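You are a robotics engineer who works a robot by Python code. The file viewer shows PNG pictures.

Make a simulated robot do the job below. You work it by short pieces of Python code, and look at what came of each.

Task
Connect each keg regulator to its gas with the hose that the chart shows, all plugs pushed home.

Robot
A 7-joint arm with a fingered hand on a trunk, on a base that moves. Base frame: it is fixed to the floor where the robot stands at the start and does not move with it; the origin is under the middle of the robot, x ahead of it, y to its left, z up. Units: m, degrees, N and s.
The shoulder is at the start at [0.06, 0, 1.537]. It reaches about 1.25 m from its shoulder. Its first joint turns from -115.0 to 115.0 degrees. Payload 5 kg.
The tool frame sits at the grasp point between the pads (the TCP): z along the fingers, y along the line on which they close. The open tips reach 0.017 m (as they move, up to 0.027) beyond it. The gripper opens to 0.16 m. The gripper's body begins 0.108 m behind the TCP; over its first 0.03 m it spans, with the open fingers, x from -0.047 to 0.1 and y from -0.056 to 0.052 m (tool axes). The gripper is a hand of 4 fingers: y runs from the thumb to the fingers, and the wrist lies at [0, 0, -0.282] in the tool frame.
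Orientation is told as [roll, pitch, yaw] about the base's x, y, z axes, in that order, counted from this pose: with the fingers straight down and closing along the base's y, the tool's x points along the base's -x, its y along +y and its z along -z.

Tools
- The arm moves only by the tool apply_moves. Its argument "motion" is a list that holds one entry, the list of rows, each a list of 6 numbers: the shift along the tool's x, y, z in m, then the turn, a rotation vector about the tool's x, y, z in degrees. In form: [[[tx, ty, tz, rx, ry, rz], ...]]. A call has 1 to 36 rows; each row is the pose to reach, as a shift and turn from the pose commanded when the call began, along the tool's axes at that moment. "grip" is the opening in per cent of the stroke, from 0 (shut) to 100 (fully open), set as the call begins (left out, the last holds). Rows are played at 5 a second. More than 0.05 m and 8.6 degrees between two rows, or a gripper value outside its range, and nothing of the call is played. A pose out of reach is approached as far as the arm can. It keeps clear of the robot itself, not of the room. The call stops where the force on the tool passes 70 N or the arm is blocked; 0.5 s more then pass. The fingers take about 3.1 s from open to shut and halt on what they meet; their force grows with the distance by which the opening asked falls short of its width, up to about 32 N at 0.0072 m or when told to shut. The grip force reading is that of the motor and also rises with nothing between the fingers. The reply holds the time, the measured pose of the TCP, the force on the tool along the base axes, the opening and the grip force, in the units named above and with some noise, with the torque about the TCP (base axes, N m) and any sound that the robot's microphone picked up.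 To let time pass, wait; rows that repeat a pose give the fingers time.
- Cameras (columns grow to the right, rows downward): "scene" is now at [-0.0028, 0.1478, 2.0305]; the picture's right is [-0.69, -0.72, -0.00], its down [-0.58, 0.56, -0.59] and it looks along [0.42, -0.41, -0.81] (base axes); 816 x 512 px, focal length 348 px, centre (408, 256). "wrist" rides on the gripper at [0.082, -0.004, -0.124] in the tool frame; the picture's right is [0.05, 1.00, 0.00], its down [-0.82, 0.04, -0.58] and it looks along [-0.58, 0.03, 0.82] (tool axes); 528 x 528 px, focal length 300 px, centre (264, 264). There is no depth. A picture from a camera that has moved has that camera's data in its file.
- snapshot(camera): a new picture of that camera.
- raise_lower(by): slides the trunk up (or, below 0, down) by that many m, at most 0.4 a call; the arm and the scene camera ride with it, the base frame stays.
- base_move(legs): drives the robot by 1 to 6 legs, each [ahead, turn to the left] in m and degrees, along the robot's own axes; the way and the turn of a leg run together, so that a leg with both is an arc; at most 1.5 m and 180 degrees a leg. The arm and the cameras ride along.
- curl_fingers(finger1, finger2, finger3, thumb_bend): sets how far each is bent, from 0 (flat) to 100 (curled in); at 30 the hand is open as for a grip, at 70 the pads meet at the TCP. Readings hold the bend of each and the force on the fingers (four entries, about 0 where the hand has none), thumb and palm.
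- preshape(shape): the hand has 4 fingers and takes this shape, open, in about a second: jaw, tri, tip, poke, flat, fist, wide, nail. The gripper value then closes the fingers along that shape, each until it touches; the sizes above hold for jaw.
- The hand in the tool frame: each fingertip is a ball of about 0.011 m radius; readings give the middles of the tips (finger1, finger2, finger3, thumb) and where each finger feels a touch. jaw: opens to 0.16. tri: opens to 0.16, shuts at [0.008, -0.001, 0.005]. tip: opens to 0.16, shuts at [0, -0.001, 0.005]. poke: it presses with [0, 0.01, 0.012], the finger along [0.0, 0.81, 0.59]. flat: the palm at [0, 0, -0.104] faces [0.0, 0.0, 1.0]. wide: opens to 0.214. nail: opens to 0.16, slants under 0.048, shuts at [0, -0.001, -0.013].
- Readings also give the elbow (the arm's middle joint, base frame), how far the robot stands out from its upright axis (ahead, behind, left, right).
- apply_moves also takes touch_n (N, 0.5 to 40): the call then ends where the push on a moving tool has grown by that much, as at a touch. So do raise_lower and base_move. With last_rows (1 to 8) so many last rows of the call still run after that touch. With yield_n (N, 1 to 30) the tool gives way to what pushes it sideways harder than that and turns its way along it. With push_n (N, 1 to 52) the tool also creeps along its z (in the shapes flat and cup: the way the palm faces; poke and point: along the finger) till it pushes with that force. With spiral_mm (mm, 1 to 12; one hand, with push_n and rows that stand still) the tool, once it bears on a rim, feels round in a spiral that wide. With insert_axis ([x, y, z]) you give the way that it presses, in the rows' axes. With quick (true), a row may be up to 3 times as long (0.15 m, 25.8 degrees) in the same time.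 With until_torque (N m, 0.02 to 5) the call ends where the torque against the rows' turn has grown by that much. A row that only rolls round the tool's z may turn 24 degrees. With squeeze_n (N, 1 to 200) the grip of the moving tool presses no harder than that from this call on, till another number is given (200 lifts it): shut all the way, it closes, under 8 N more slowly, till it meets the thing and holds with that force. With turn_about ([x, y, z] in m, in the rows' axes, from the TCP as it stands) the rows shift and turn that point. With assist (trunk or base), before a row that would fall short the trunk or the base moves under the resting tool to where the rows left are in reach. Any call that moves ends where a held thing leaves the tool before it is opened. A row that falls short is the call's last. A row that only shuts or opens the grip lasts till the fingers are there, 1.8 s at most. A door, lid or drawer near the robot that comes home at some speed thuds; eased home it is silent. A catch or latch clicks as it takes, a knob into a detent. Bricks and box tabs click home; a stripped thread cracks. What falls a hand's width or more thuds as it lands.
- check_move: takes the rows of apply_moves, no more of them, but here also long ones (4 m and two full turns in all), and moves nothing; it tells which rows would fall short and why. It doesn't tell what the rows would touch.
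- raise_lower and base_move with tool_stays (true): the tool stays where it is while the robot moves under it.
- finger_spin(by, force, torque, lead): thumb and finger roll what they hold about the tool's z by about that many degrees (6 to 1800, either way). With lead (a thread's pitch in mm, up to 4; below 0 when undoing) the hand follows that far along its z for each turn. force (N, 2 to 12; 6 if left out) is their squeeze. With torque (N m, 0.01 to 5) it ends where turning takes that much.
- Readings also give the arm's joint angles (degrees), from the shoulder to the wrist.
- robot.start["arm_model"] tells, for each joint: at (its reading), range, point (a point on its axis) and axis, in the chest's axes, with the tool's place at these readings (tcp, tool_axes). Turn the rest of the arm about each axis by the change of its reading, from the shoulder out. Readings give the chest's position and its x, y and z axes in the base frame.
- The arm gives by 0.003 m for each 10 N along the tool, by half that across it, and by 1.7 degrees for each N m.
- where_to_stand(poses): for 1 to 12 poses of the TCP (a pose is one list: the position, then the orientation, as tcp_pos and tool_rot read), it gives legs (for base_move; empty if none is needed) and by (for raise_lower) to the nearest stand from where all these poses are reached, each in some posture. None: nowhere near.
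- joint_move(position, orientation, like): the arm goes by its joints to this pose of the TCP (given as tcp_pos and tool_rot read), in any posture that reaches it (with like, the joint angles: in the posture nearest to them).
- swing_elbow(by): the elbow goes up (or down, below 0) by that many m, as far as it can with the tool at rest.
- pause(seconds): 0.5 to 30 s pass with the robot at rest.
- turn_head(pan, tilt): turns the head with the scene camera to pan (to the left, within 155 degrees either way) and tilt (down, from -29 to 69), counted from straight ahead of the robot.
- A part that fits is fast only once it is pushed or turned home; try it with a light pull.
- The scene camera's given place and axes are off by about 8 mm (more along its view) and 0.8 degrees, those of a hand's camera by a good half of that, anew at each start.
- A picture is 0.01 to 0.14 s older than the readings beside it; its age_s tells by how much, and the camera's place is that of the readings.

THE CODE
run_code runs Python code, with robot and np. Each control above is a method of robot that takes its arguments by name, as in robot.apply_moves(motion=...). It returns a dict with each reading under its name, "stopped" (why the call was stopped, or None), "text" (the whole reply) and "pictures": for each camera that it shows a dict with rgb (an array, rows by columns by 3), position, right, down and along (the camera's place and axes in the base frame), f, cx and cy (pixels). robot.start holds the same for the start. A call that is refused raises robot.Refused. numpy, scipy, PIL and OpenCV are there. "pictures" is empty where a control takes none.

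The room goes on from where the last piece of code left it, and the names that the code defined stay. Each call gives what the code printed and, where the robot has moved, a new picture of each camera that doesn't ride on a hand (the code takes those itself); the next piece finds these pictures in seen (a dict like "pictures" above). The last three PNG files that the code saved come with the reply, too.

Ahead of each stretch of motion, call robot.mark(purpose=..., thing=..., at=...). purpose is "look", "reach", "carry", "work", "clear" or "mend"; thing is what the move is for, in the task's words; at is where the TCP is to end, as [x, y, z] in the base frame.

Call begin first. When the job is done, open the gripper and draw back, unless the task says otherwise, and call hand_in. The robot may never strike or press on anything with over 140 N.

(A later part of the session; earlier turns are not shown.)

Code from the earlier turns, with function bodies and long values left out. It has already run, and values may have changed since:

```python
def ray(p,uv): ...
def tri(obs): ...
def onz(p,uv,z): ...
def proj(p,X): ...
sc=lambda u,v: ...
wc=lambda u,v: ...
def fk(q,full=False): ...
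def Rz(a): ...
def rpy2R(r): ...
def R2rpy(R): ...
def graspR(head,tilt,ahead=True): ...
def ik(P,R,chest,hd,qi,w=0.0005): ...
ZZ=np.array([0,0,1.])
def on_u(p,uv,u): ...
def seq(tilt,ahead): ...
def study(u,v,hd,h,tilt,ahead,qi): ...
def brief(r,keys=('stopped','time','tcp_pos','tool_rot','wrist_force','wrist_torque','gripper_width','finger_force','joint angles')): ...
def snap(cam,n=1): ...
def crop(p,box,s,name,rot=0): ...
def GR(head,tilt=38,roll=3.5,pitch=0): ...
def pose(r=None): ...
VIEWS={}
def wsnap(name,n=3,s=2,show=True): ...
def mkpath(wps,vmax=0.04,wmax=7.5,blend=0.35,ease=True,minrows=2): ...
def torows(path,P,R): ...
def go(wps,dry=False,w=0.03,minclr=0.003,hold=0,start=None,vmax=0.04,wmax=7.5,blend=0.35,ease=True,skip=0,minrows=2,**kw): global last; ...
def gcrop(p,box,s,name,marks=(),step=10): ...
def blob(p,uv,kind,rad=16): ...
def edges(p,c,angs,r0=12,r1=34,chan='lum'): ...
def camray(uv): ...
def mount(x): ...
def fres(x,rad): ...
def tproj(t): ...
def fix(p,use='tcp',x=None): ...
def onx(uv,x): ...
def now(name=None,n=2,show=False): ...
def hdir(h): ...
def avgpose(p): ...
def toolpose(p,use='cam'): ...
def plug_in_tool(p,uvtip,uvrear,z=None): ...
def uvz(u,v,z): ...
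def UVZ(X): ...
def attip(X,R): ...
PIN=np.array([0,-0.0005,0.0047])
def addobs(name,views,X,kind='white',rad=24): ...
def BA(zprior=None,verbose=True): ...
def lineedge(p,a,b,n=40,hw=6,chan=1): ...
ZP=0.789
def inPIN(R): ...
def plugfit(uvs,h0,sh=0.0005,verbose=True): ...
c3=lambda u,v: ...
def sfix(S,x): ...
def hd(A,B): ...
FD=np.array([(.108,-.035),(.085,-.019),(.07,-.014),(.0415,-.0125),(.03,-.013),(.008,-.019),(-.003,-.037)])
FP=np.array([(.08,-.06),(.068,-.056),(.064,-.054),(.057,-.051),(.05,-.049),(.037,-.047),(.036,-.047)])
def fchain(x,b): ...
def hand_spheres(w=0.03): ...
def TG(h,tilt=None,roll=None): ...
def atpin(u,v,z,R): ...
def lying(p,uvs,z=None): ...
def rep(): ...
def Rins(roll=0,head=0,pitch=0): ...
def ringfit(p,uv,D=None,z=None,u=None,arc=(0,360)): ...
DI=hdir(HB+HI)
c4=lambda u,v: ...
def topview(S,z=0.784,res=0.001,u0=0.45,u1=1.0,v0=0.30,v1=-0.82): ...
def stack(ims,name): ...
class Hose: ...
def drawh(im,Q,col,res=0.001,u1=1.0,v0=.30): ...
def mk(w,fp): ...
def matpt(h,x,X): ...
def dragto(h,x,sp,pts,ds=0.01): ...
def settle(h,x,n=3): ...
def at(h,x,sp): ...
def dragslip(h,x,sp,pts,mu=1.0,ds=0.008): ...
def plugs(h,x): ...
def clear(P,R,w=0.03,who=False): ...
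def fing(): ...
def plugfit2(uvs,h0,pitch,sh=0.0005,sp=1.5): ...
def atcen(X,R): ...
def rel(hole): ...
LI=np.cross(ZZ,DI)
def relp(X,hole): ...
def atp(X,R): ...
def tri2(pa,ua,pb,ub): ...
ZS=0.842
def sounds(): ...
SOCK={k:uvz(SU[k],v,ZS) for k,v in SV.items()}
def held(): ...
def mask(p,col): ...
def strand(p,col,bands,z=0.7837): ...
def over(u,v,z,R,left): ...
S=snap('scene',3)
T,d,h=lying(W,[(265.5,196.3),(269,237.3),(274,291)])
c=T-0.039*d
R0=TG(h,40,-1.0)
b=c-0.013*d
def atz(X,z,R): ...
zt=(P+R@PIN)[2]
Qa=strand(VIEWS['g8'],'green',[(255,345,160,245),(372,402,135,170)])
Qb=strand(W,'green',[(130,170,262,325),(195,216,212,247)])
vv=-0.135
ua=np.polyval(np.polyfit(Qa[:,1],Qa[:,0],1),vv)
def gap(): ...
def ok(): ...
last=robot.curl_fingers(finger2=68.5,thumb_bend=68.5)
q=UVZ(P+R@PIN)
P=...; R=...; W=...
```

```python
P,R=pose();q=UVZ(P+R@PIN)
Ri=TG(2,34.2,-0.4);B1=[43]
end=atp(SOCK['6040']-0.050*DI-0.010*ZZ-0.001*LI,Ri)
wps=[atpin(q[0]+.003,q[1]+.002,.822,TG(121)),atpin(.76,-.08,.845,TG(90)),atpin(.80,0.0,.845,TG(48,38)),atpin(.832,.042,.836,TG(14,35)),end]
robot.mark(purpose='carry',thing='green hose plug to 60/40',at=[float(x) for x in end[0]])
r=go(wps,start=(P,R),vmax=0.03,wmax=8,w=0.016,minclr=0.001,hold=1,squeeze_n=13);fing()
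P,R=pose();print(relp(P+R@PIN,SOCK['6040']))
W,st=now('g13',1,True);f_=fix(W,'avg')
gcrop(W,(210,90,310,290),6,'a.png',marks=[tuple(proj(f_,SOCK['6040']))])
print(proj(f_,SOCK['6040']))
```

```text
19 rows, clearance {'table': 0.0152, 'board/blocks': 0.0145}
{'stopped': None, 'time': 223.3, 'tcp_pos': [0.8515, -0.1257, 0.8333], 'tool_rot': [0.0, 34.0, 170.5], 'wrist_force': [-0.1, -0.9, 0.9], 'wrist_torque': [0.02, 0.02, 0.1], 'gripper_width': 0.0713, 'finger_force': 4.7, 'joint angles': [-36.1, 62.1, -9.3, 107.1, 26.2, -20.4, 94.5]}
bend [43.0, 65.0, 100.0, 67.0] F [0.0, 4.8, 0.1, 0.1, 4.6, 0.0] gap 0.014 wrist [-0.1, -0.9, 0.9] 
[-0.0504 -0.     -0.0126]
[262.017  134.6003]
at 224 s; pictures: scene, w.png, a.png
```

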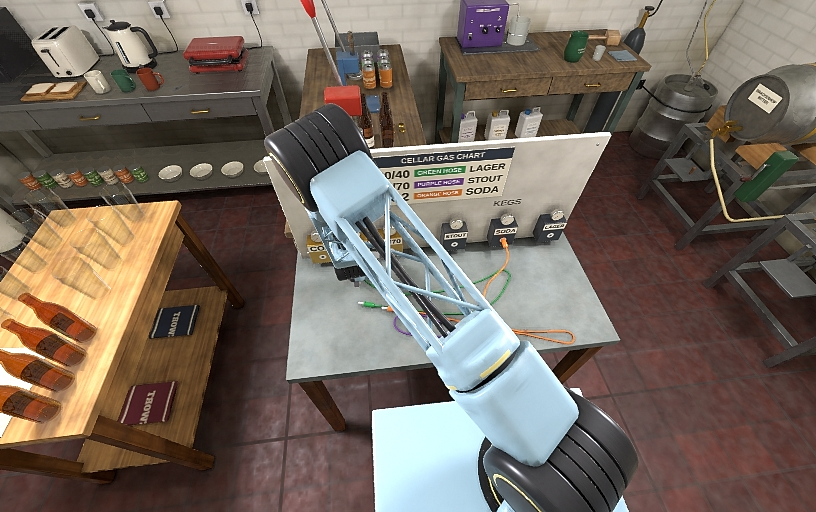

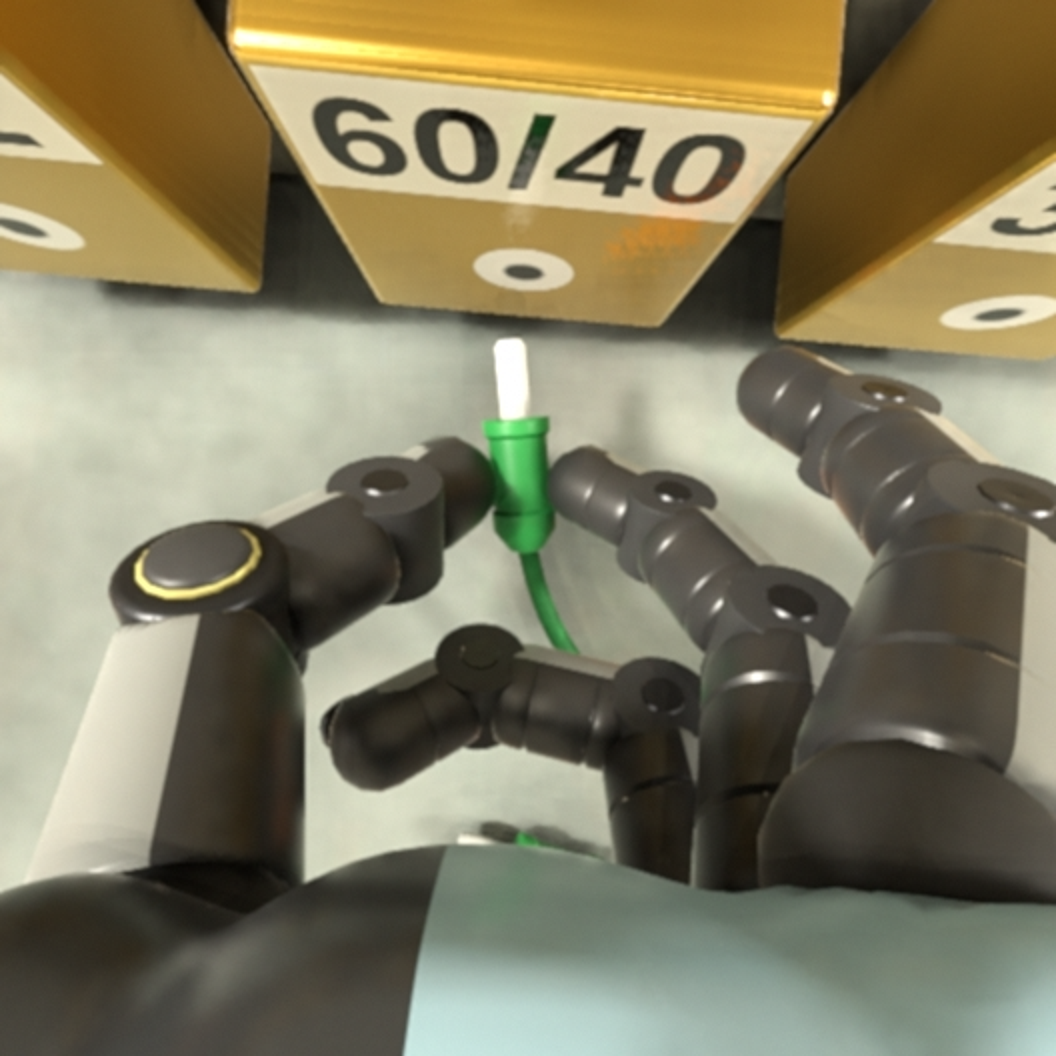

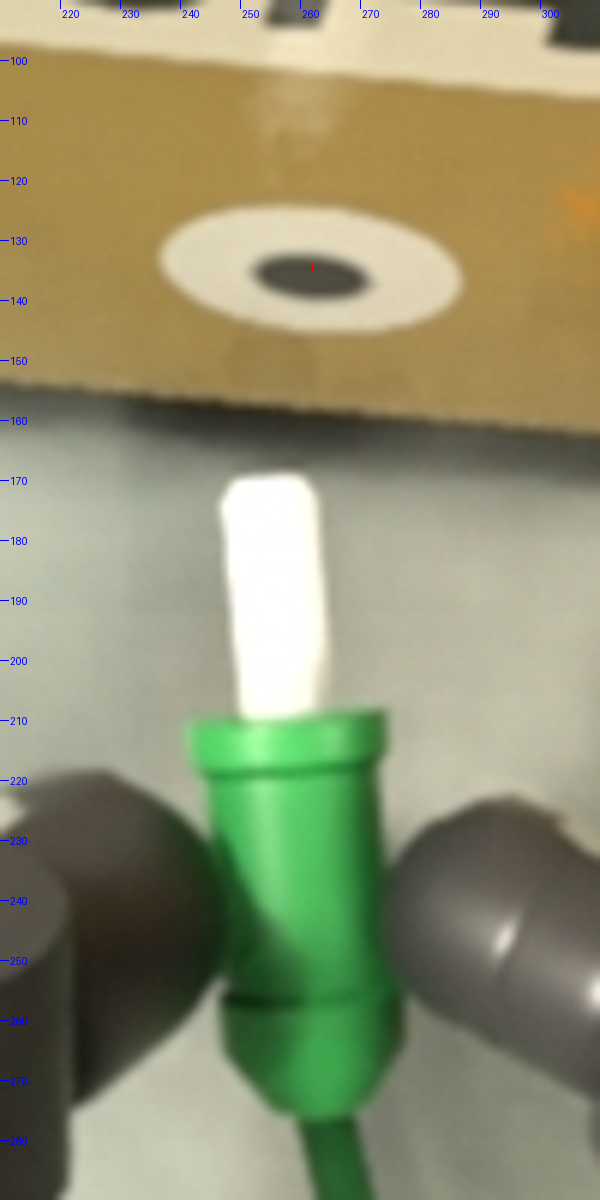

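```python
def tip_from_mirror(W,uv,ym,hole):
    f_=fix(W,'avg');o,d=ray(f_,uv);best=None
    for z in np.arange(.825,.86,.0002):
        X=o+d*(z-o[2])/d[2];M=X-2*((X-hole)@DI)*DI;e=abs(proj(f_,M)[1]-ym)
        if best is None or e<best[0]:best=(e,X)
    return best[1]
hole=onz(f_,(262,135.8),ZS);pin=P+R@PIN
Tm=tip_from_mirror(W,(254.5,169),114,hole);print('hole',UVZ(hole),'mirror: tip above pinch',Tm[2]-0.002-pin[2])
dz=0.005;dm=Tm[2]-0.002-pin[2]
if abs(dm-dz)<0.006:dz=0.6*dz+0.4*dm
Ttop=onz(f_,(254.5,169),pin[2]+dz+0.002);Tw=Ttop-0.002*ZZ;TIPt=R.T@(Tw-P);print('dz',dz,'tip',relp(Tw,hole))
def enter(hole,name):
    global last,P,R,W
    P,R=pose();R0=R
    go([attip(hole-0.004*DI,R0)],start=(P,R),vmax=0.005,w=0.016,minclr=0.0,ease=False,hold=0);fing()
    if not ok():return False
    P,R=pose();e=relp(P+R@TIPt,hole);print('tip',e)
    now(name+'a',1)
    cor=-e[1]*LI-e[2]*ZZ;n=int(np.ceil((0.005-e[0])/0.0013))
    path=[(P+cor+(0.005-e[0])*k/n*DI,R) for k in range(1,n+1)]
    last=robot.apply_moves(motion=[torows(path,P,R)],touch_n=2.2);print(last['stopped']);fing()
    P,R=pose();print('tip',relp(P+R@TIPt,hole),'pinch',relp(P+R@PIN,hole))
    W,_=now(name+'b',1);gcrop(VIEWS[name+'a'],(210,110,310,290),5,'a.png');gcrop(W,(210,110,310,290),5,'b.png')
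robot.mark(purpose='work',thing='green hose plug into 60/40',at=[float(x) for x in attip(hole+0.005*DI,R)[0]])
enter(hole,'g14')
```

```text
hole [0.9117 0.051  0.842 ] mirror: tip above pinch 0.0029964765910075464
dz 0.004198590636403019 tip [-0.0139  0.0025 -0.0084]
3 rows, clearance {'table': 0.0381, 'board/blocks': 0.0067}
{'stopped': None, 'time': 225.0, 'tcp_pos': [0.8599, -0.131, 0.8413], 'tool_rot': [0.0, 34.1, 170.1], 'wrist_force': [0.3, -0.5, -0.5], 'wrist_torque': [-0.01, 0.01, 0.01], 'gripper_width': 0.0713, 'finger_force': 4.9, 'joint angles': [-36.1, 61.6, -9.9, 106.4, 26.7, -19.1, 94.1]}
bend [43.0, 65.0, 100.0, 67.0] F [0.1, 4.8, 0.0, 0.1, 4.6, 0.1] gap 0.014 wrist [0.3, -0.5, -0.5] 
tip [-0.0046 -0.0014 -0.0003]
None
bend [43.0, 65.0, 100.0, 67.0] F [0.0, 4.8, 0.1, 0.0, 4.4, 0.1] gap 0.014 wrist [-0.7, -0.3, -0.2] 
tip [0.0041 0.0009 0.0009] pinch [-0.0319 -0.0014 -0.0034]
at 227 s; pictures: scene, a.png, b.png
```

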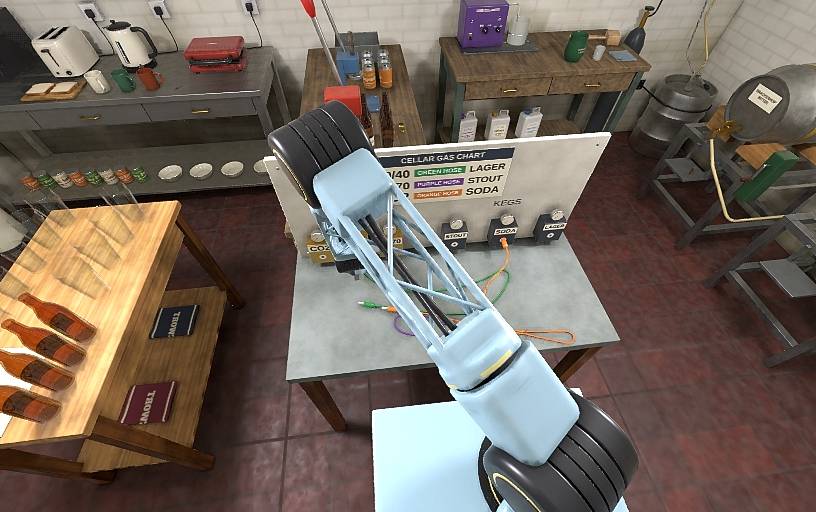

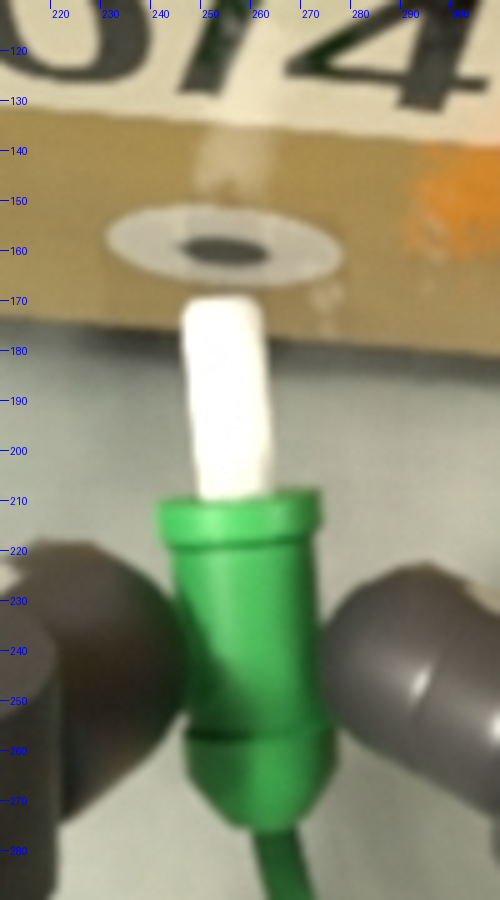

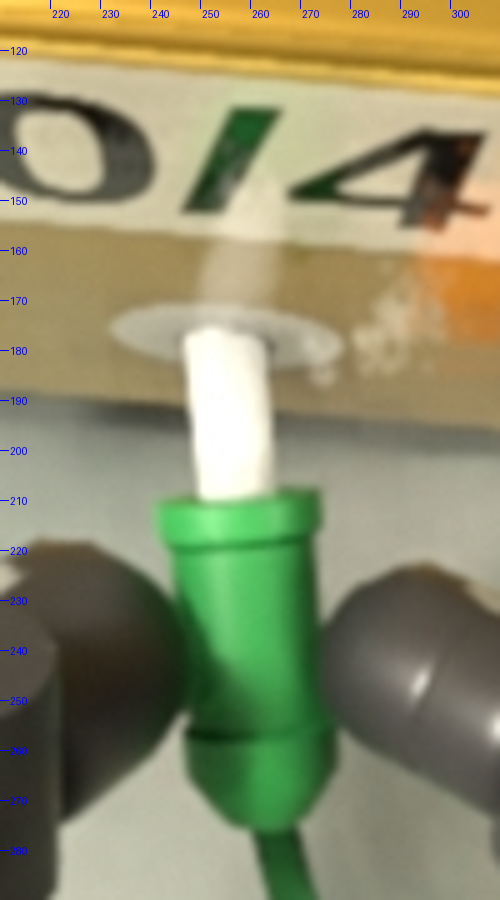

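```python
def level_push(hole,left,h0,name,depth=0.010):
    global last,P,R,W
    P,R=pose();e=relp(P+R@PIN,hole)
    off=(-left-e[1])*LI+(-h0-e[2])*ZZ
    path=[(P+off*.55+0.0005*DI,R),(P+off+0.0012*DI,R)]
    last=robot.apply_moves(motion=[torows(path,P,R)],squeeze_n=24);fing()
    if not ok():return
    P,R=pose();e=relp(P+R@PIN,hole);print('pinch',e);now(name+'a',1)
    off=(-left-e[1])*LI+(-h0-e[2])*ZZ;L=min(depth+0.002,-0.0165-e[0])
    path=[(P+off+d*DI,R) for d in np.linspace(0.002,L,5)]
    last=robot.apply_moves(motion=[torows(path,P,R)],touch_n=13);print(last['stopped'],sounds());fing()
    P,R=pose();print('pinch',relp(P+R@PIN,hole))
    W,_=now(name+'b',1);gcrop(VIEWS[name+'a'],(210,130,310,310),5,'a.png');gcrop(W,(210,130,310,310),5,'b.png')
level_push(hole,-0.0029,-0.0033,'g15')
```

```text
bend [43.0, 71.0, 100.0, 69.0] F [0.0, 0.0, 0.0, 0.0, 0.0, 0.1] gap 0.0035 wrist [0.3, 0.1, 0.4] 
pinch [-0.0324  0.0011  0.0015]
None []
bend [43.0, 68.0, 100.0, 68.0] F [1.9, 0.0, 0.1, 0.0, 0.0, 0.1] gap 0.0087 wrist [-1.1, 0.8, -0.2] 
pinch [-0.0209  0.0045  0.0067]
at 230 s; pictures: scene, a.png, b.png
```

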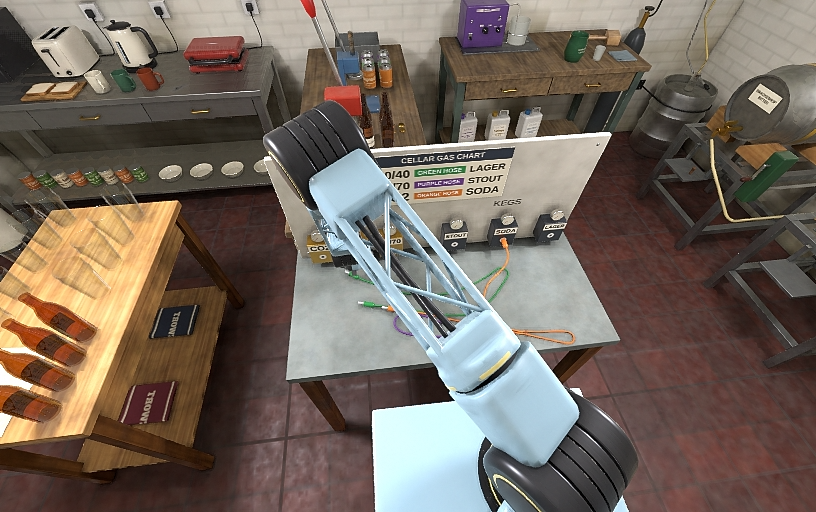

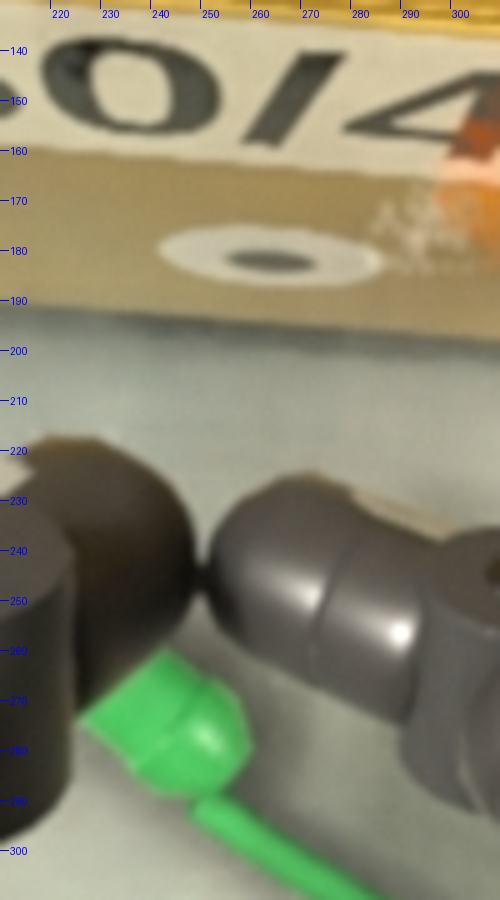

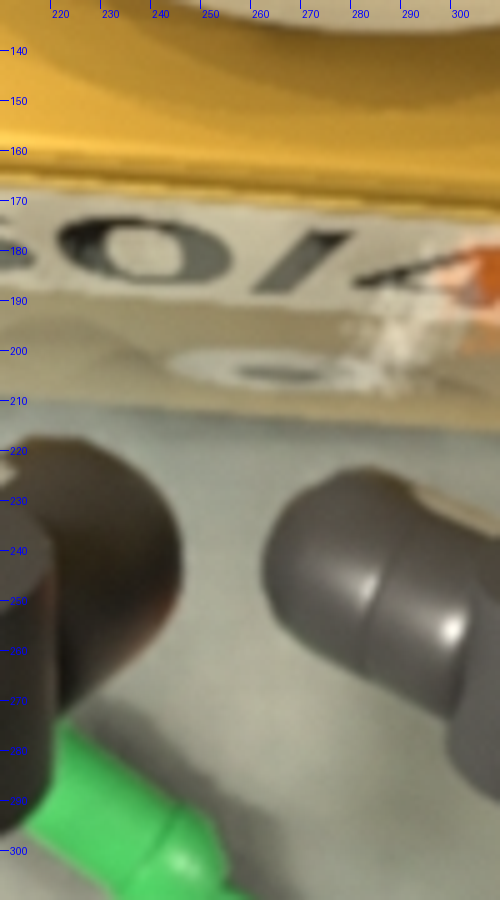

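```python
P,R=pose();print(last['touch'],last['fingertips'])
if last['touch'][0] is not None:print('finger1 touch at',relp(P+R@np.array(last['touch'][0]),hole))
f_=fix(W,'avg');a=onz(f_,(251,311),ZP);b=onz(f_,(217,285),ZP+.004);print(UVZ(a),UVZ(b),hd(b,a))
H6040=hole.copy()
q=UVZ(P+R@PIN)
wps=[atpin(q[0]-0.025,q[1],q[2],TG(4,35)),atpin(.845,.045,.84,TG(40,39))]
robot.mark(purpose='mend',thing='green hose plug',at=[float(x) for x in wps[-1][0]])
r=go(wps,start=(P,R),vmax=0.02,w=0.016,minclr=-0.004,squeeze_n=11)
P,R=pose();print(UVZ(P+R@PIN));fing()
W,st=now('g16',2,True)
```

```text
[[0.0369, 0.0821, -0.0123], None, None, None] [[0.0297, 0.0629, 0.0069], [0.0003, 0.0136, 0.0064], [-0.0295, -0.0247, -0.0531], [-0.0001, -0.0171, 0.0033]]
finger1 touch at [ 0.0012 -0.0778  0.0415]
[0.8456 0.0537 0.789 ] [0.8626 0.0788 0.793 ] 55.8
8 rows, clearance {'table': 0.0458, 'board/blocks': -0.0064}
Traceback (most recent call last):
  File "code116", line 8, in <module>
    r=go(wps,start=(P,R),vmax=0.02,w=0.016,minclr=-0.004,squeeze_n=11)
  File "code14", line 55, in go
    assert m['board/blocks']>minclr,'too close'
           ^^^^^^^^^^^^^^^^^^^^^^^^
AssertionError: too close
at 230 s; pictures: none, as the robot has not moved
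```

```python
wps=[atpin(q[0]-0.035,q[1]-0.002,q[2],TG(4,35)),atpin(.815,.03,.835,TG(50,40))]
robot.mark(purpose='mend',thing='green hose plug',at=[float(x) for x in wps[-1][0]])
r=go(wps,start=(P,R),vmax=0.02,w=0.016,minclr=-0.003,squeeze_n=11)
P,R=pose();print(UVZ(P+R@PIN));fing()
W,st=now('g16',2,True)
S=snap('scene',2);topview(S).save('b.png')
```

```text
10 rows, clearance {'table': 0.0408, 'board/blocks': 0.005}
{'stopped': None, 'time': 232.5, 'tcp_pos': [0.8038, -0.1386, 0.8385], 'tool_rot': [-0.7, 39.9, -141.8], 'wrist_force': [0.4, 0.1, -0.2], 'wrist_torque': [-0.04, 0.03, -0.01], 'gripper_width': 0.0723, 'finger_force': 0.1, 'joint angles': [-6.0, 61.9, 8.4, 114.3, -37.3, -32.0, 85.6]}
[0.8167 0.0299 0.8349]
bend [43.0, 68.0, 100.0, 68.0] F [0.0, 0.1, 0.0, 0.0, 0.0, 0.1] gap 0.0087 wrist [0.4, 0.1, -0.2]
at 232 s; pictures: scene, w.png, b.png
```

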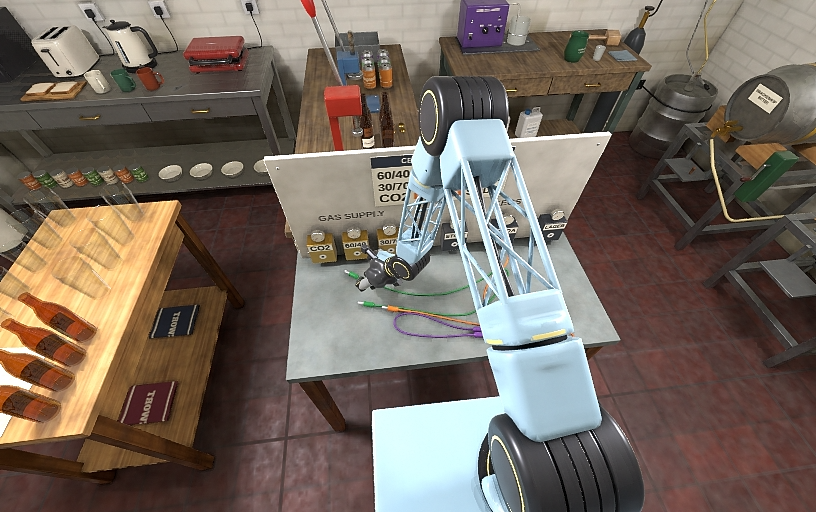

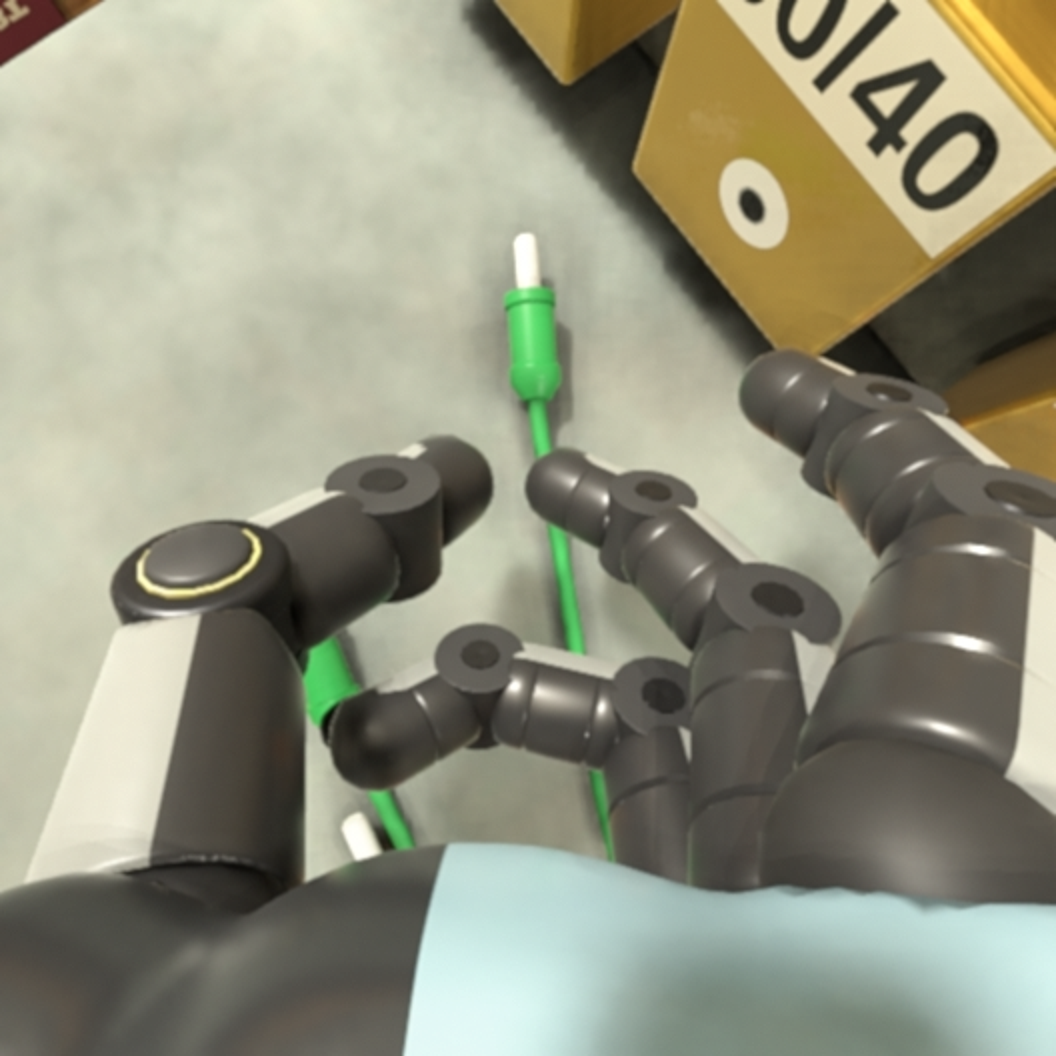

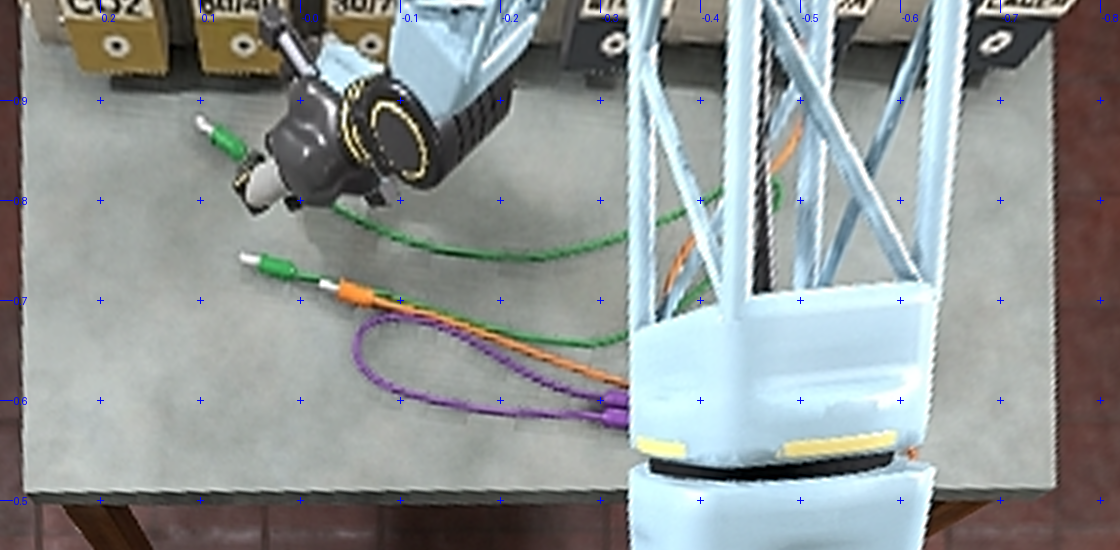

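```python
T,d,h=lying(W,[(262.5,116.5),(265,151),(268.5,200)]);c=T-0.040*d;print(UVZ(c))
print(FD,FP)
for b in (45,55,62,70,78,85):
    B1=[b];print(b,clear(*atz(c,.7955,TG(h)),0.021,True))
f_=fix(W,'avg');print([UVZ(onz(f_,uv,.785))[:2] for uv in [(270,215),(283,290),(302,410),(190,398),(202,423)]])
```

```text
tip [0.877  0.1015 0.789 ] heading 57.3 len 0.0577
[0.8554 0.0678 0.789 ]
[[ 0.108  -0.035 ]
 [ 0.085  -0.019 ]
 [ 0.07   -0.014 ]
 [ 0.0415 -0.0125]
 [ 0.028  -0.015 ]
 [ 0.008  -0.019 ]
 [-0.003  -0.037 ]] [[ 0.08   -0.06  ]
 [ 0.068  -0.056 ]
 [ 0.064  -0.054 ]
 [ 0.057  -0.051 ]
 [ 0.0433 -0.052 ]
 [ 0.037  -0.047 ]
 [ 0.036  -0.047 ]]
nearest (array([ 0.03  ,  0.0618, -0.0014]), 0.013) [0.9183 0.0501 0.8189]
45 {'table': 0.0013121963621937176, 'board/blocks': -0.013}
nearest (array([ 0.03  ,  0.0527, -0.0131]), 0.013) [0.9066 0.0487 0.8279]
55 {'table': 0.0013121963621937176, 'board/blocks': -0.007328677348493394}
nearest (array([ 0.03  ,  0.044 , -0.0126]), 0.013) [0.8995 0.0536 0.8277]
62 {'table': 0.0013121963621937176, 'board/blocks': -0.00018572744240751178}
nearest (array([ 0.03  ,  0.0433, -0.052 ]), 0.013) [0.8855 0.0325 0.8578]
70 {'table': 0.0013121963621937176, 'board/blocks': 0.013835010758829104}
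nearest (array([ 0.   ,  0.057, -0.051]), 0.013) [0.8848 0.0064 0.8377]
78 {'table': 0.0013121963621937176, 'board/blocks': 0.014754826459889384}
nearest (array([ 0.   ,  0.057, -0.051]), 0.013) [0.8848 0.0064 0.8377]
85 {'table': 0.0013121963621937176, 'board/blocks': 0.014754826459889384}
[array([0.8418, 0.0454]), array([ 0.818, -0.001]), array([ 0.7808, -0.071 ]), array([ 0.7272, -0.0206]), array([ 0.7242, -0.038 ])]
at 232 s; pictures: none, as the robot has not moved
```

```python
last=robot.curl_fingers(finger2=65.2,thumb_bend=65.2);fing()
last=robot.curl_fingers(finger1=68);fing()
R0=TG(h,40,-1.0);P,R=pose();B1=[last['bend'][0],68]
robot.mark(purpose='mend',thing='green hose plug',at=[float(x) for x in atz(c,.7955,R0)[0]])
if last['bend'][0]<64:
    r=go([atz(c-0.025*d,.818,R0)],start=(P,R),vmax=0.008,w=0.02);fing();P,R=pose();B1=[last['bend'][0],68]
r=go([atz(c-0.004*d,.812,R0),atz(c,.803,R0)],start=(P,R),vmax=0.012,w=0.02);fing()
P,R=pose();print(UVZ(P+R@PIN),UVZ(c))
W,st=now('g17',2,True);gcrop(W,(200,140,320,300),5,'a.png')
```

```text
bend [43.0, 65.0, 100.0, 65.0] F [0.1, 0.0, 0.1, 0.1, 0.0, 0.0] gap 0.0207 wrist [0.2, -0.2, -0.9] 
bend [52.0, 65.0, 100.0, 65.0] F [0.0, 0.0, 0.0, 0.0, 0.0, 0.0] gap 0.0207 wrist [-0.7, -0.2, 0.4] 
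6 rows, clearance {'table': 0.0236, 'board/blocks': 0.0029}
Traceback (most recent call last):
  File "code119", line 6, in <module>
    r=go([atz(c-0.025*d,.818,R0)],start=(P,R),vmax=0.008,w=0.02);fing();P,R=pose();B1=[last['bend'][0],68]
  File "code14", line 55, in go
    assert m['board/blocks']>minclr,'too close'
           ^^^^^^^^^^^^^^^^^^^^^^^^
AssertionError: too close
at 235 s; pictures: scene
```

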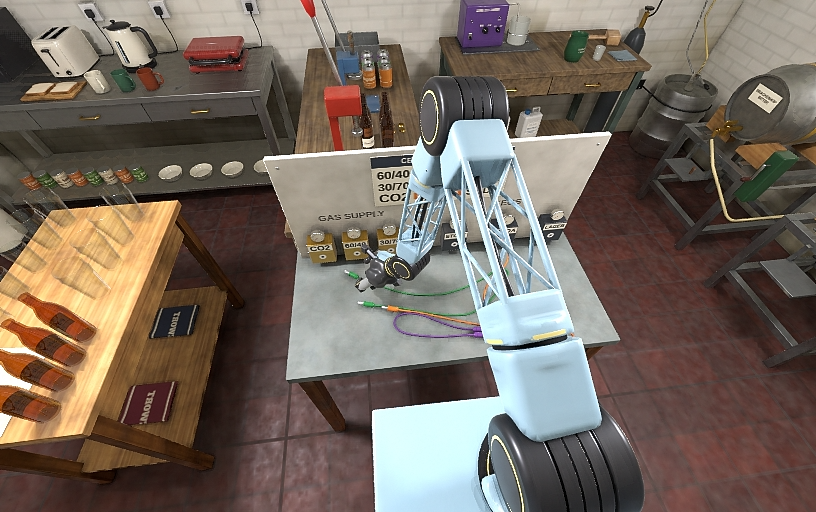

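```python
r=go([atz(c-0.028*d,.815,R0)],start=(P,R),vmax=0.007,w=0.02,minclr=0.002);fing();P,R=pose();B1=[last['bend'][0],68]
r=go([atz(c-0.004*d,.808,R0),atz(c,.803,R0)],start=(P,R),vmax=0.010,w=0.02,minclr=0.0);fing()
P,R=pose();print(UVZ(P+R@PIN),UVZ(c))
W,st=now('g17',2,True);gcrop(W,(200,140,320,300),5,'a.png')
```

```text
7 rows, clearance {'table': 0.0206, 'board/blocks': 0.0045}
{'stopped': None, 'time': 236.5, 'tcp_pos': [0.8297, -0.1285, 0.8164], 'tool_rot': [-1.0, 40.0, -135.1], 'wrist_force': [0.6, -0.5, 0.1], 'wrist_torque': [0.0, -0.04, 0.02], 'gripper_width': 0.0371, 'finger_force': 0.1, 'joint angles': [-2.4, 65.9, 12.0, 107.1, -50.0, -26.9, 89.1]}
bend [65.0, 65.0, 100.0, 65.0] F [0.0, 0.0, 0.0, 0.0, 0.0, 0.0] gap 0.0207 wrist [0.6, -0.5, 0.1] 
5 rows, clearance {'table': 0.0086, 'board/blocks': 0.0035}
{'stopped': None, 'time': 237.9, 'tcp_pos': [0.8486, -0.1115, 0.8074], 'tool_rot': [-1.6, 39.8, -135.6], 'wrist_force': [0.1, -0.6, 0.8], 'wrist_torque': [0.03, 0.01, 0.0], 'gripper_width': 0.0334, 'finger_force': 0.2, 'joint angles': [-2.9, 67.7, 13.7, 103.3, -50.8, -24.0, 90.8]}
bend [68.0, 65.0, 100.0, 65.0] F [0.0, 0.1, 0.1, 0.0, 0.0, 0.0] gap 0.0207 wrist [0.1, -0.6, 0.8] 
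[0.8547 0.0657 0.8038] [0.8554 0.0678 0.789 ]
at 238 s; pictures: scene, w.png, a.png
```

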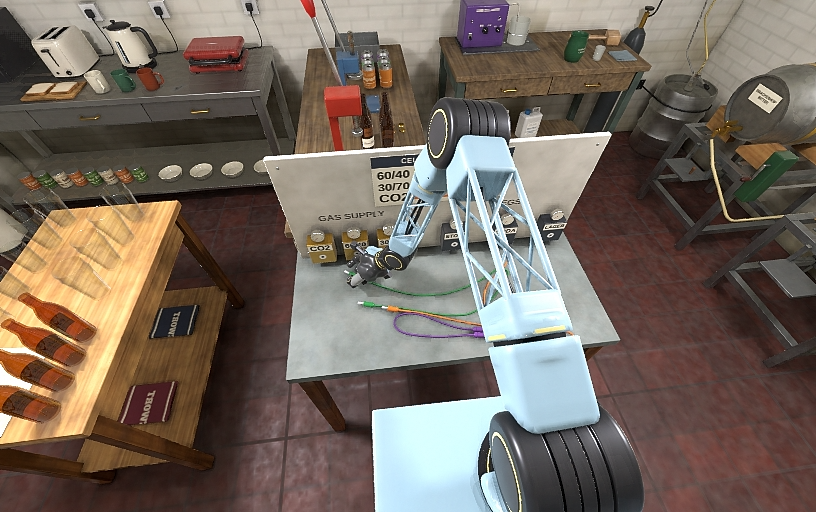

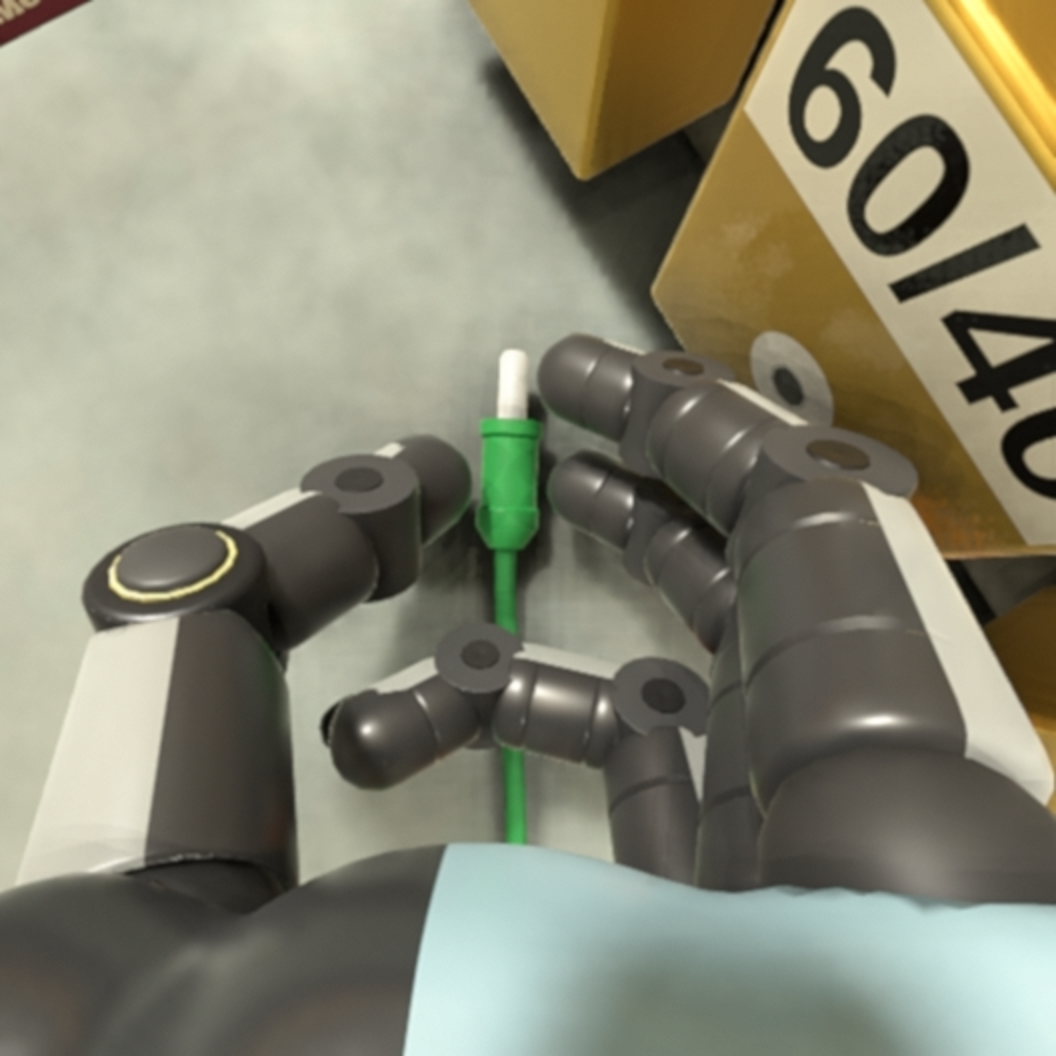

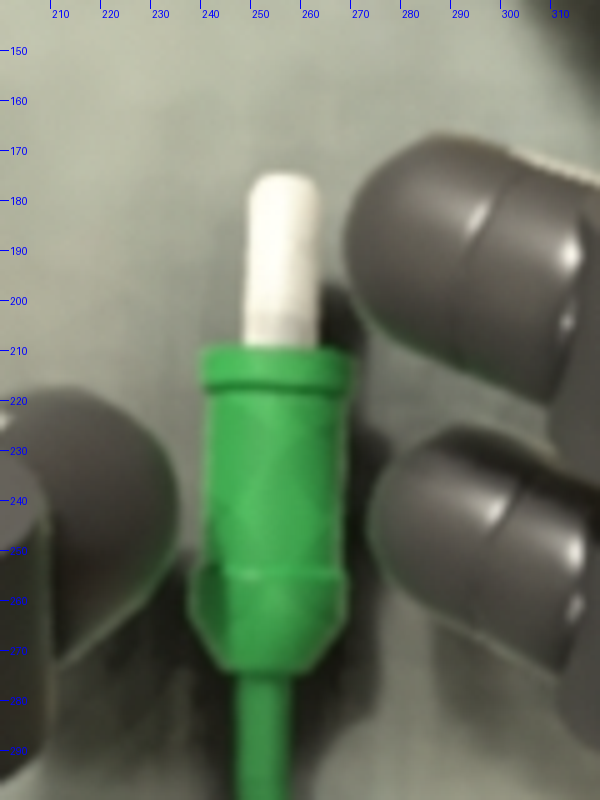

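```python
f16=fix(VIEWS['g16'],'avg');sb=onz(f16,(163,338),ZP);print('support body about',UVZ(sb))
def touch_close(name,sq=11):
    global last,P,R,W
    P,R=pose();z0=(P+R@PIN)[2];n=int(np.ceil((z0-.7985)/0.004))
    zs=list(np.linspace(z0,.7985,n+1)[1:])+list(np.arange(.7973,.7924,-0.0012)) if z0>.799 else list(np.arange(z0-0.0012,.7924,-0.0012))
    last=robot.apply_moves(motion=[torows([(P+(z-z0)*ZZ,R) for z in zs],P,R)],touch_n=1.6,squeeze_n=sq);fing()
    P,R=pose();print('touch',UVZ(P+R@PIN),last['stopped'] is not None)
    last=robot.curl_fingers(finger2=68.5,thumb_bend=68.5);fing()
    if not held():
        P,R=pose();last=robot.apply_moves(motion=[torows([(P+0.0007*ZZ,R)],P,R)]);last=robot.curl_fingers(finger2=68.5,thumb_bend=68.5);fing()
    P,R=pose();print('closed',UVZ(P+R@PIN))
    W,_=now(name,1);gcrop(W,(200,140,320,300),5,'a.png')
touch_close('g18')
```

```text
support body about [0.7368 0.0211 0.789 ]
bend [68.0, 65.0, 100.0, 65.0] F [0.0, 0.1, 0.0, 0.0, 1.5, 0.1] gap 0.0202 wrist [0.2, 0.2, 1.6] 
touch [0.8548 0.0668 0.7962] True
bend [68.0, 66.0, 100.0, 68.0] F [0.0, 5.3, 0.0, 0.0, 5.4, 0.0] gap 0.0141 wrist [1.2, 0.8, 2.9] 
closed [0.8544 0.0672 0.7954]
at 241 s; pictures: scene, a.png
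```

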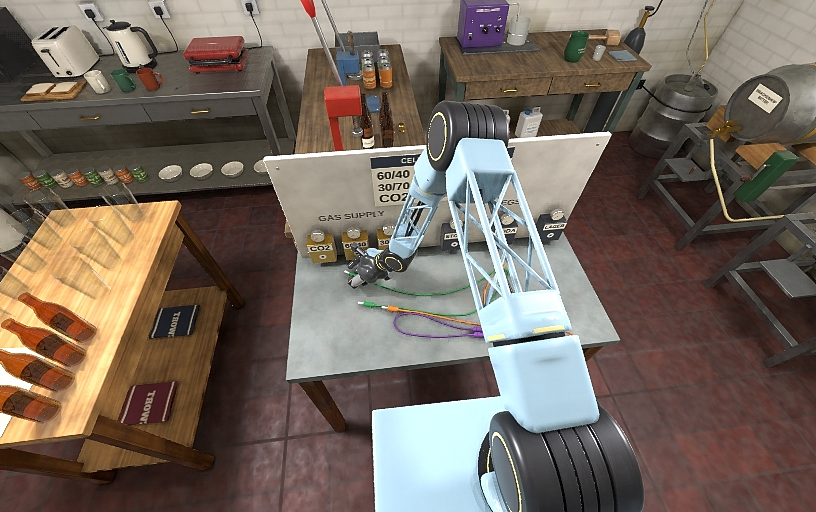

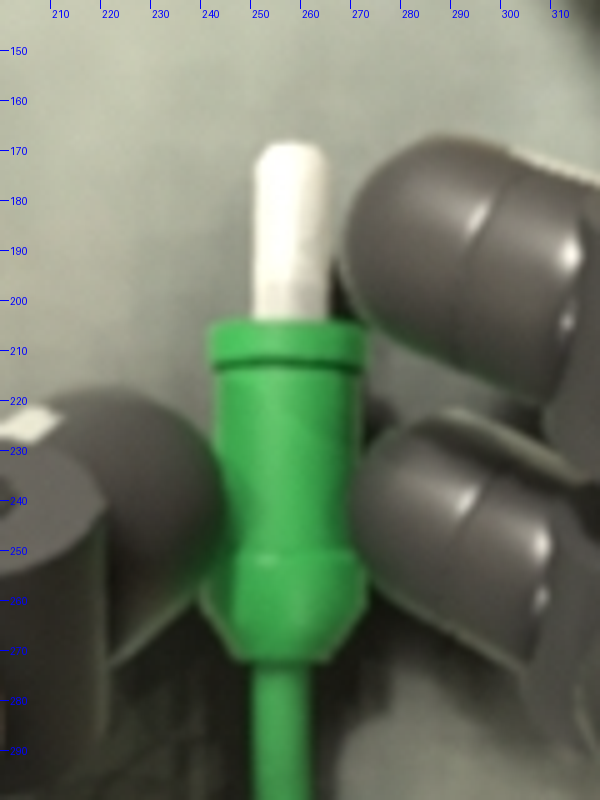

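```python
q=UVZ(P+R@PIN);B1=[68]
wps=[atpin(q[0]-.004,q[1]-.002,.808,TG(58,40,-1)),atpin(.782,.012,.819,TG(66,40,-1))]
robot.mark(purpose='work',thing='green hose plug',at=[float(x) for x in atz(sb,.804,TG(66))[0]])
r=go(wps,start=(P,R),vmax=0.022,w=0.016,minclr=0.0);fing()
P,R=pose();print(UVZ(P+R@PIN))
W,st=now('g19',1,True);gcrop(W,(130,130,310,300),5,'a.png')
```

```text
7 rows, clearance {'table': 0.0095, 'board/blocks': 0.0127}
{'stopped': None, 'time': 242.9, 'tcp_pos': [0.7685, -0.1491, 0.8228], 'tool_rot': [-1.6, 40.1, -126.7], 'wrist_force': [-0.5, 0.1, -0.4], 'wrist_torque': [-0.02, -0.02, 0.0], 'gripper_width': 0.0302, 'finger_force': 4.2, 'joint angles': [3.4, 64.7, 13.2, 112.7, -61.9, -28.1, 87.4]}
bend [68.0, 66.0, 100.0, 66.0] F [0.0, 4.3, 0.0, 0.0, 3.7, 0.0] gap 0.0137 wrist [-0.5, 0.1, -0.4] 
[0.7835 0.0128 0.8192]
at 243 s; pictures: scene, w.png, a.png
```

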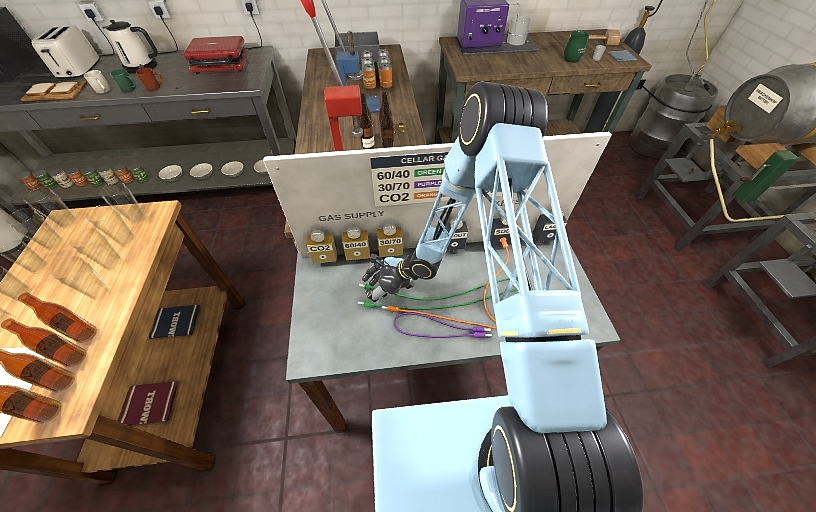

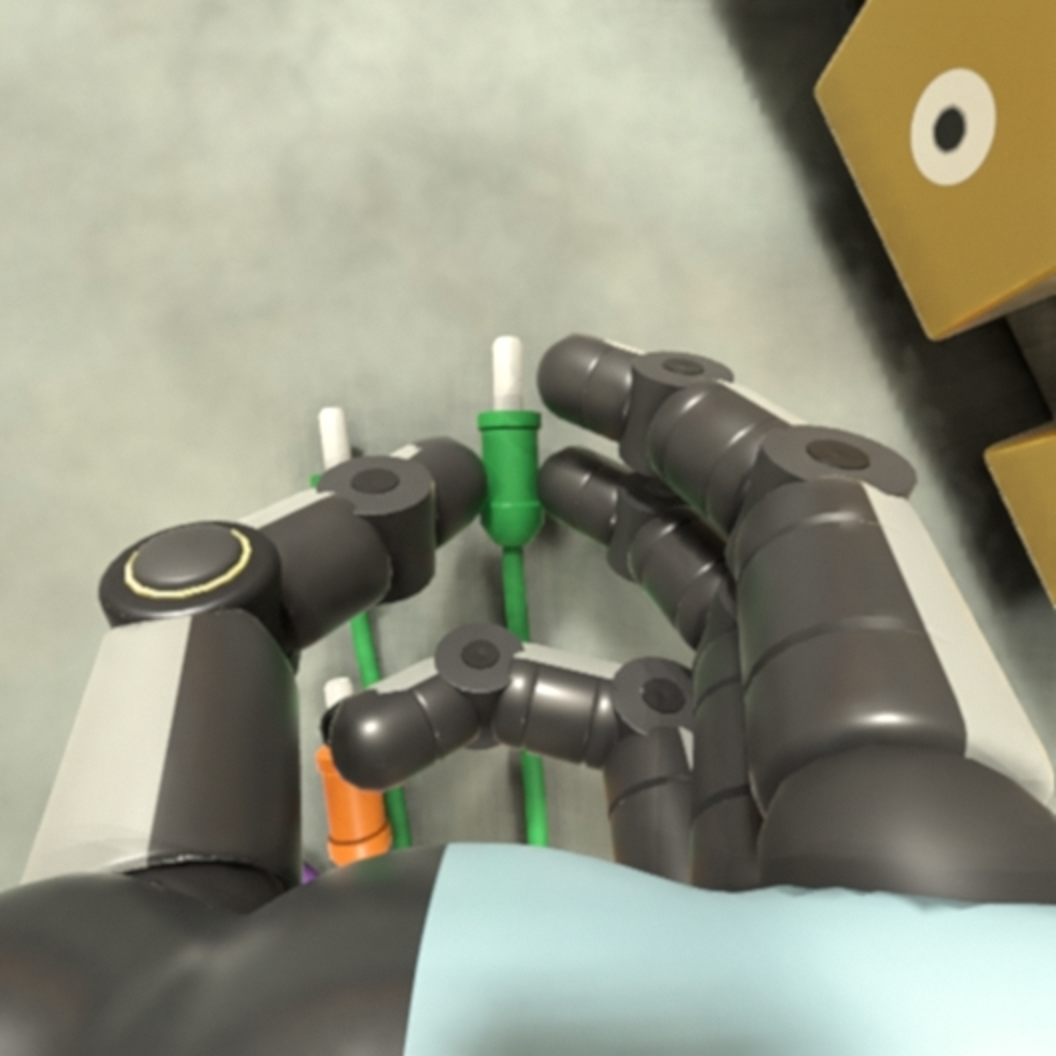

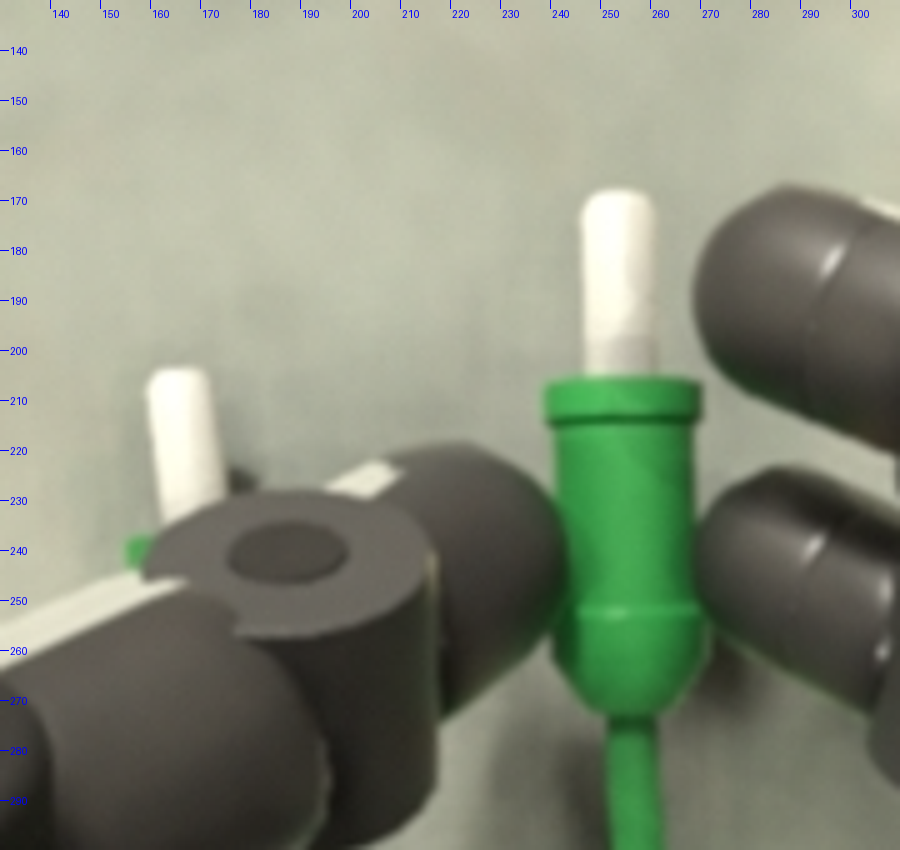

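```python
f_=fix(W,'avg');Ta=onz(f_,(165.3,203.3),ZP+.0025);Hb=onz(f_,(179.3,310),.788);dd=Ta-Hb;dd[2]=0;dd/=np.linalg.norm(dd)
sb=Ta-0.039*dd;print(UVZ(Ta),UVZ(Hb),hd(Ta,Hb),UVZ(sb))
R1=TG(68,40,-1)
r=go([atz(sb,.818,R1)],start=(P,R),vmax=0.02,w=0.016);fing()
P,R=pose();print(UVZ(P+R@PIN))
if ok() and held():
    r=go([atz(sb,.8135,R1),atz(sb,.8025,R1)],start=(P,R),vmax=0.004,w=0.016,touch_n=16,ease=False,blend=.2);fing()
    P,R=pose();print(UVZ(P+R@PIN))
W,st=now('g20',1,True);gcrop(W,(200,140,320,300),5,'a.png')
```

```text
[0.7439 0.0581 0.7915] [ 0.7291 -0.0056  0.788 ] 76.9 [0.735  0.0201 0.7915]
5 rows, clearance {'table': 0.0237, 'board/blocks': 0.0851}
{'stopped': None, 'time': 244.3, 'tcp_pos': [0.7208, -0.1326, 0.8197], 'tool_rot': [-0.8, 39.8, -124.2], 'wrist_force': [0.3, -0.1, -0.3], 'wrist_torque': [-0.01, -0.04, -0.01], 'gripper_width': 0.0301, 'finger_force': 4.0, 'joint angles': [0.6, 64.0, 11.2, 118.4, -55.2, -32.1, 79.6]}
bend [68.0, 66.0, 100.0, 66.0] F [0.0, 4.3, 0.1, 0.0, 3.7, 0.0] gap 0.0137 wrist [0.3, -0.1, -0.3] 
[0.7333 0.0193 0.8161]
4 rows, clearance {'table': 0.0082, 'board/blocks': 0.1249}
{'stopped': None, 'time': 245.6, 'tcp_pos': [0.7223, -0.133, 0.8064], 'tool_rot': [-1.7, 40.1, -124.6], 'wrist_force': [-1.3, -0.1, 1.3], 'wrist_torque': [0.01, -0.01, 0.01], 'gripper_width': 0.0289, 'finger_force': 3.1, 'joint angles': [0.5, 65.7, 10.9, 116.9, -56.7, -32.5, 80.8]}
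bend [68.0, 68.0, 100.0, 69.0] F [0.1, 2.9, 0.0, 0.0, 3.8, 0.0] gap 0.01 wrist [-1.3, -0.1, 1.3] 
[0.7348 0.0193 0.8028]
at 246 s; pictures: scene, w.png, a.png
```

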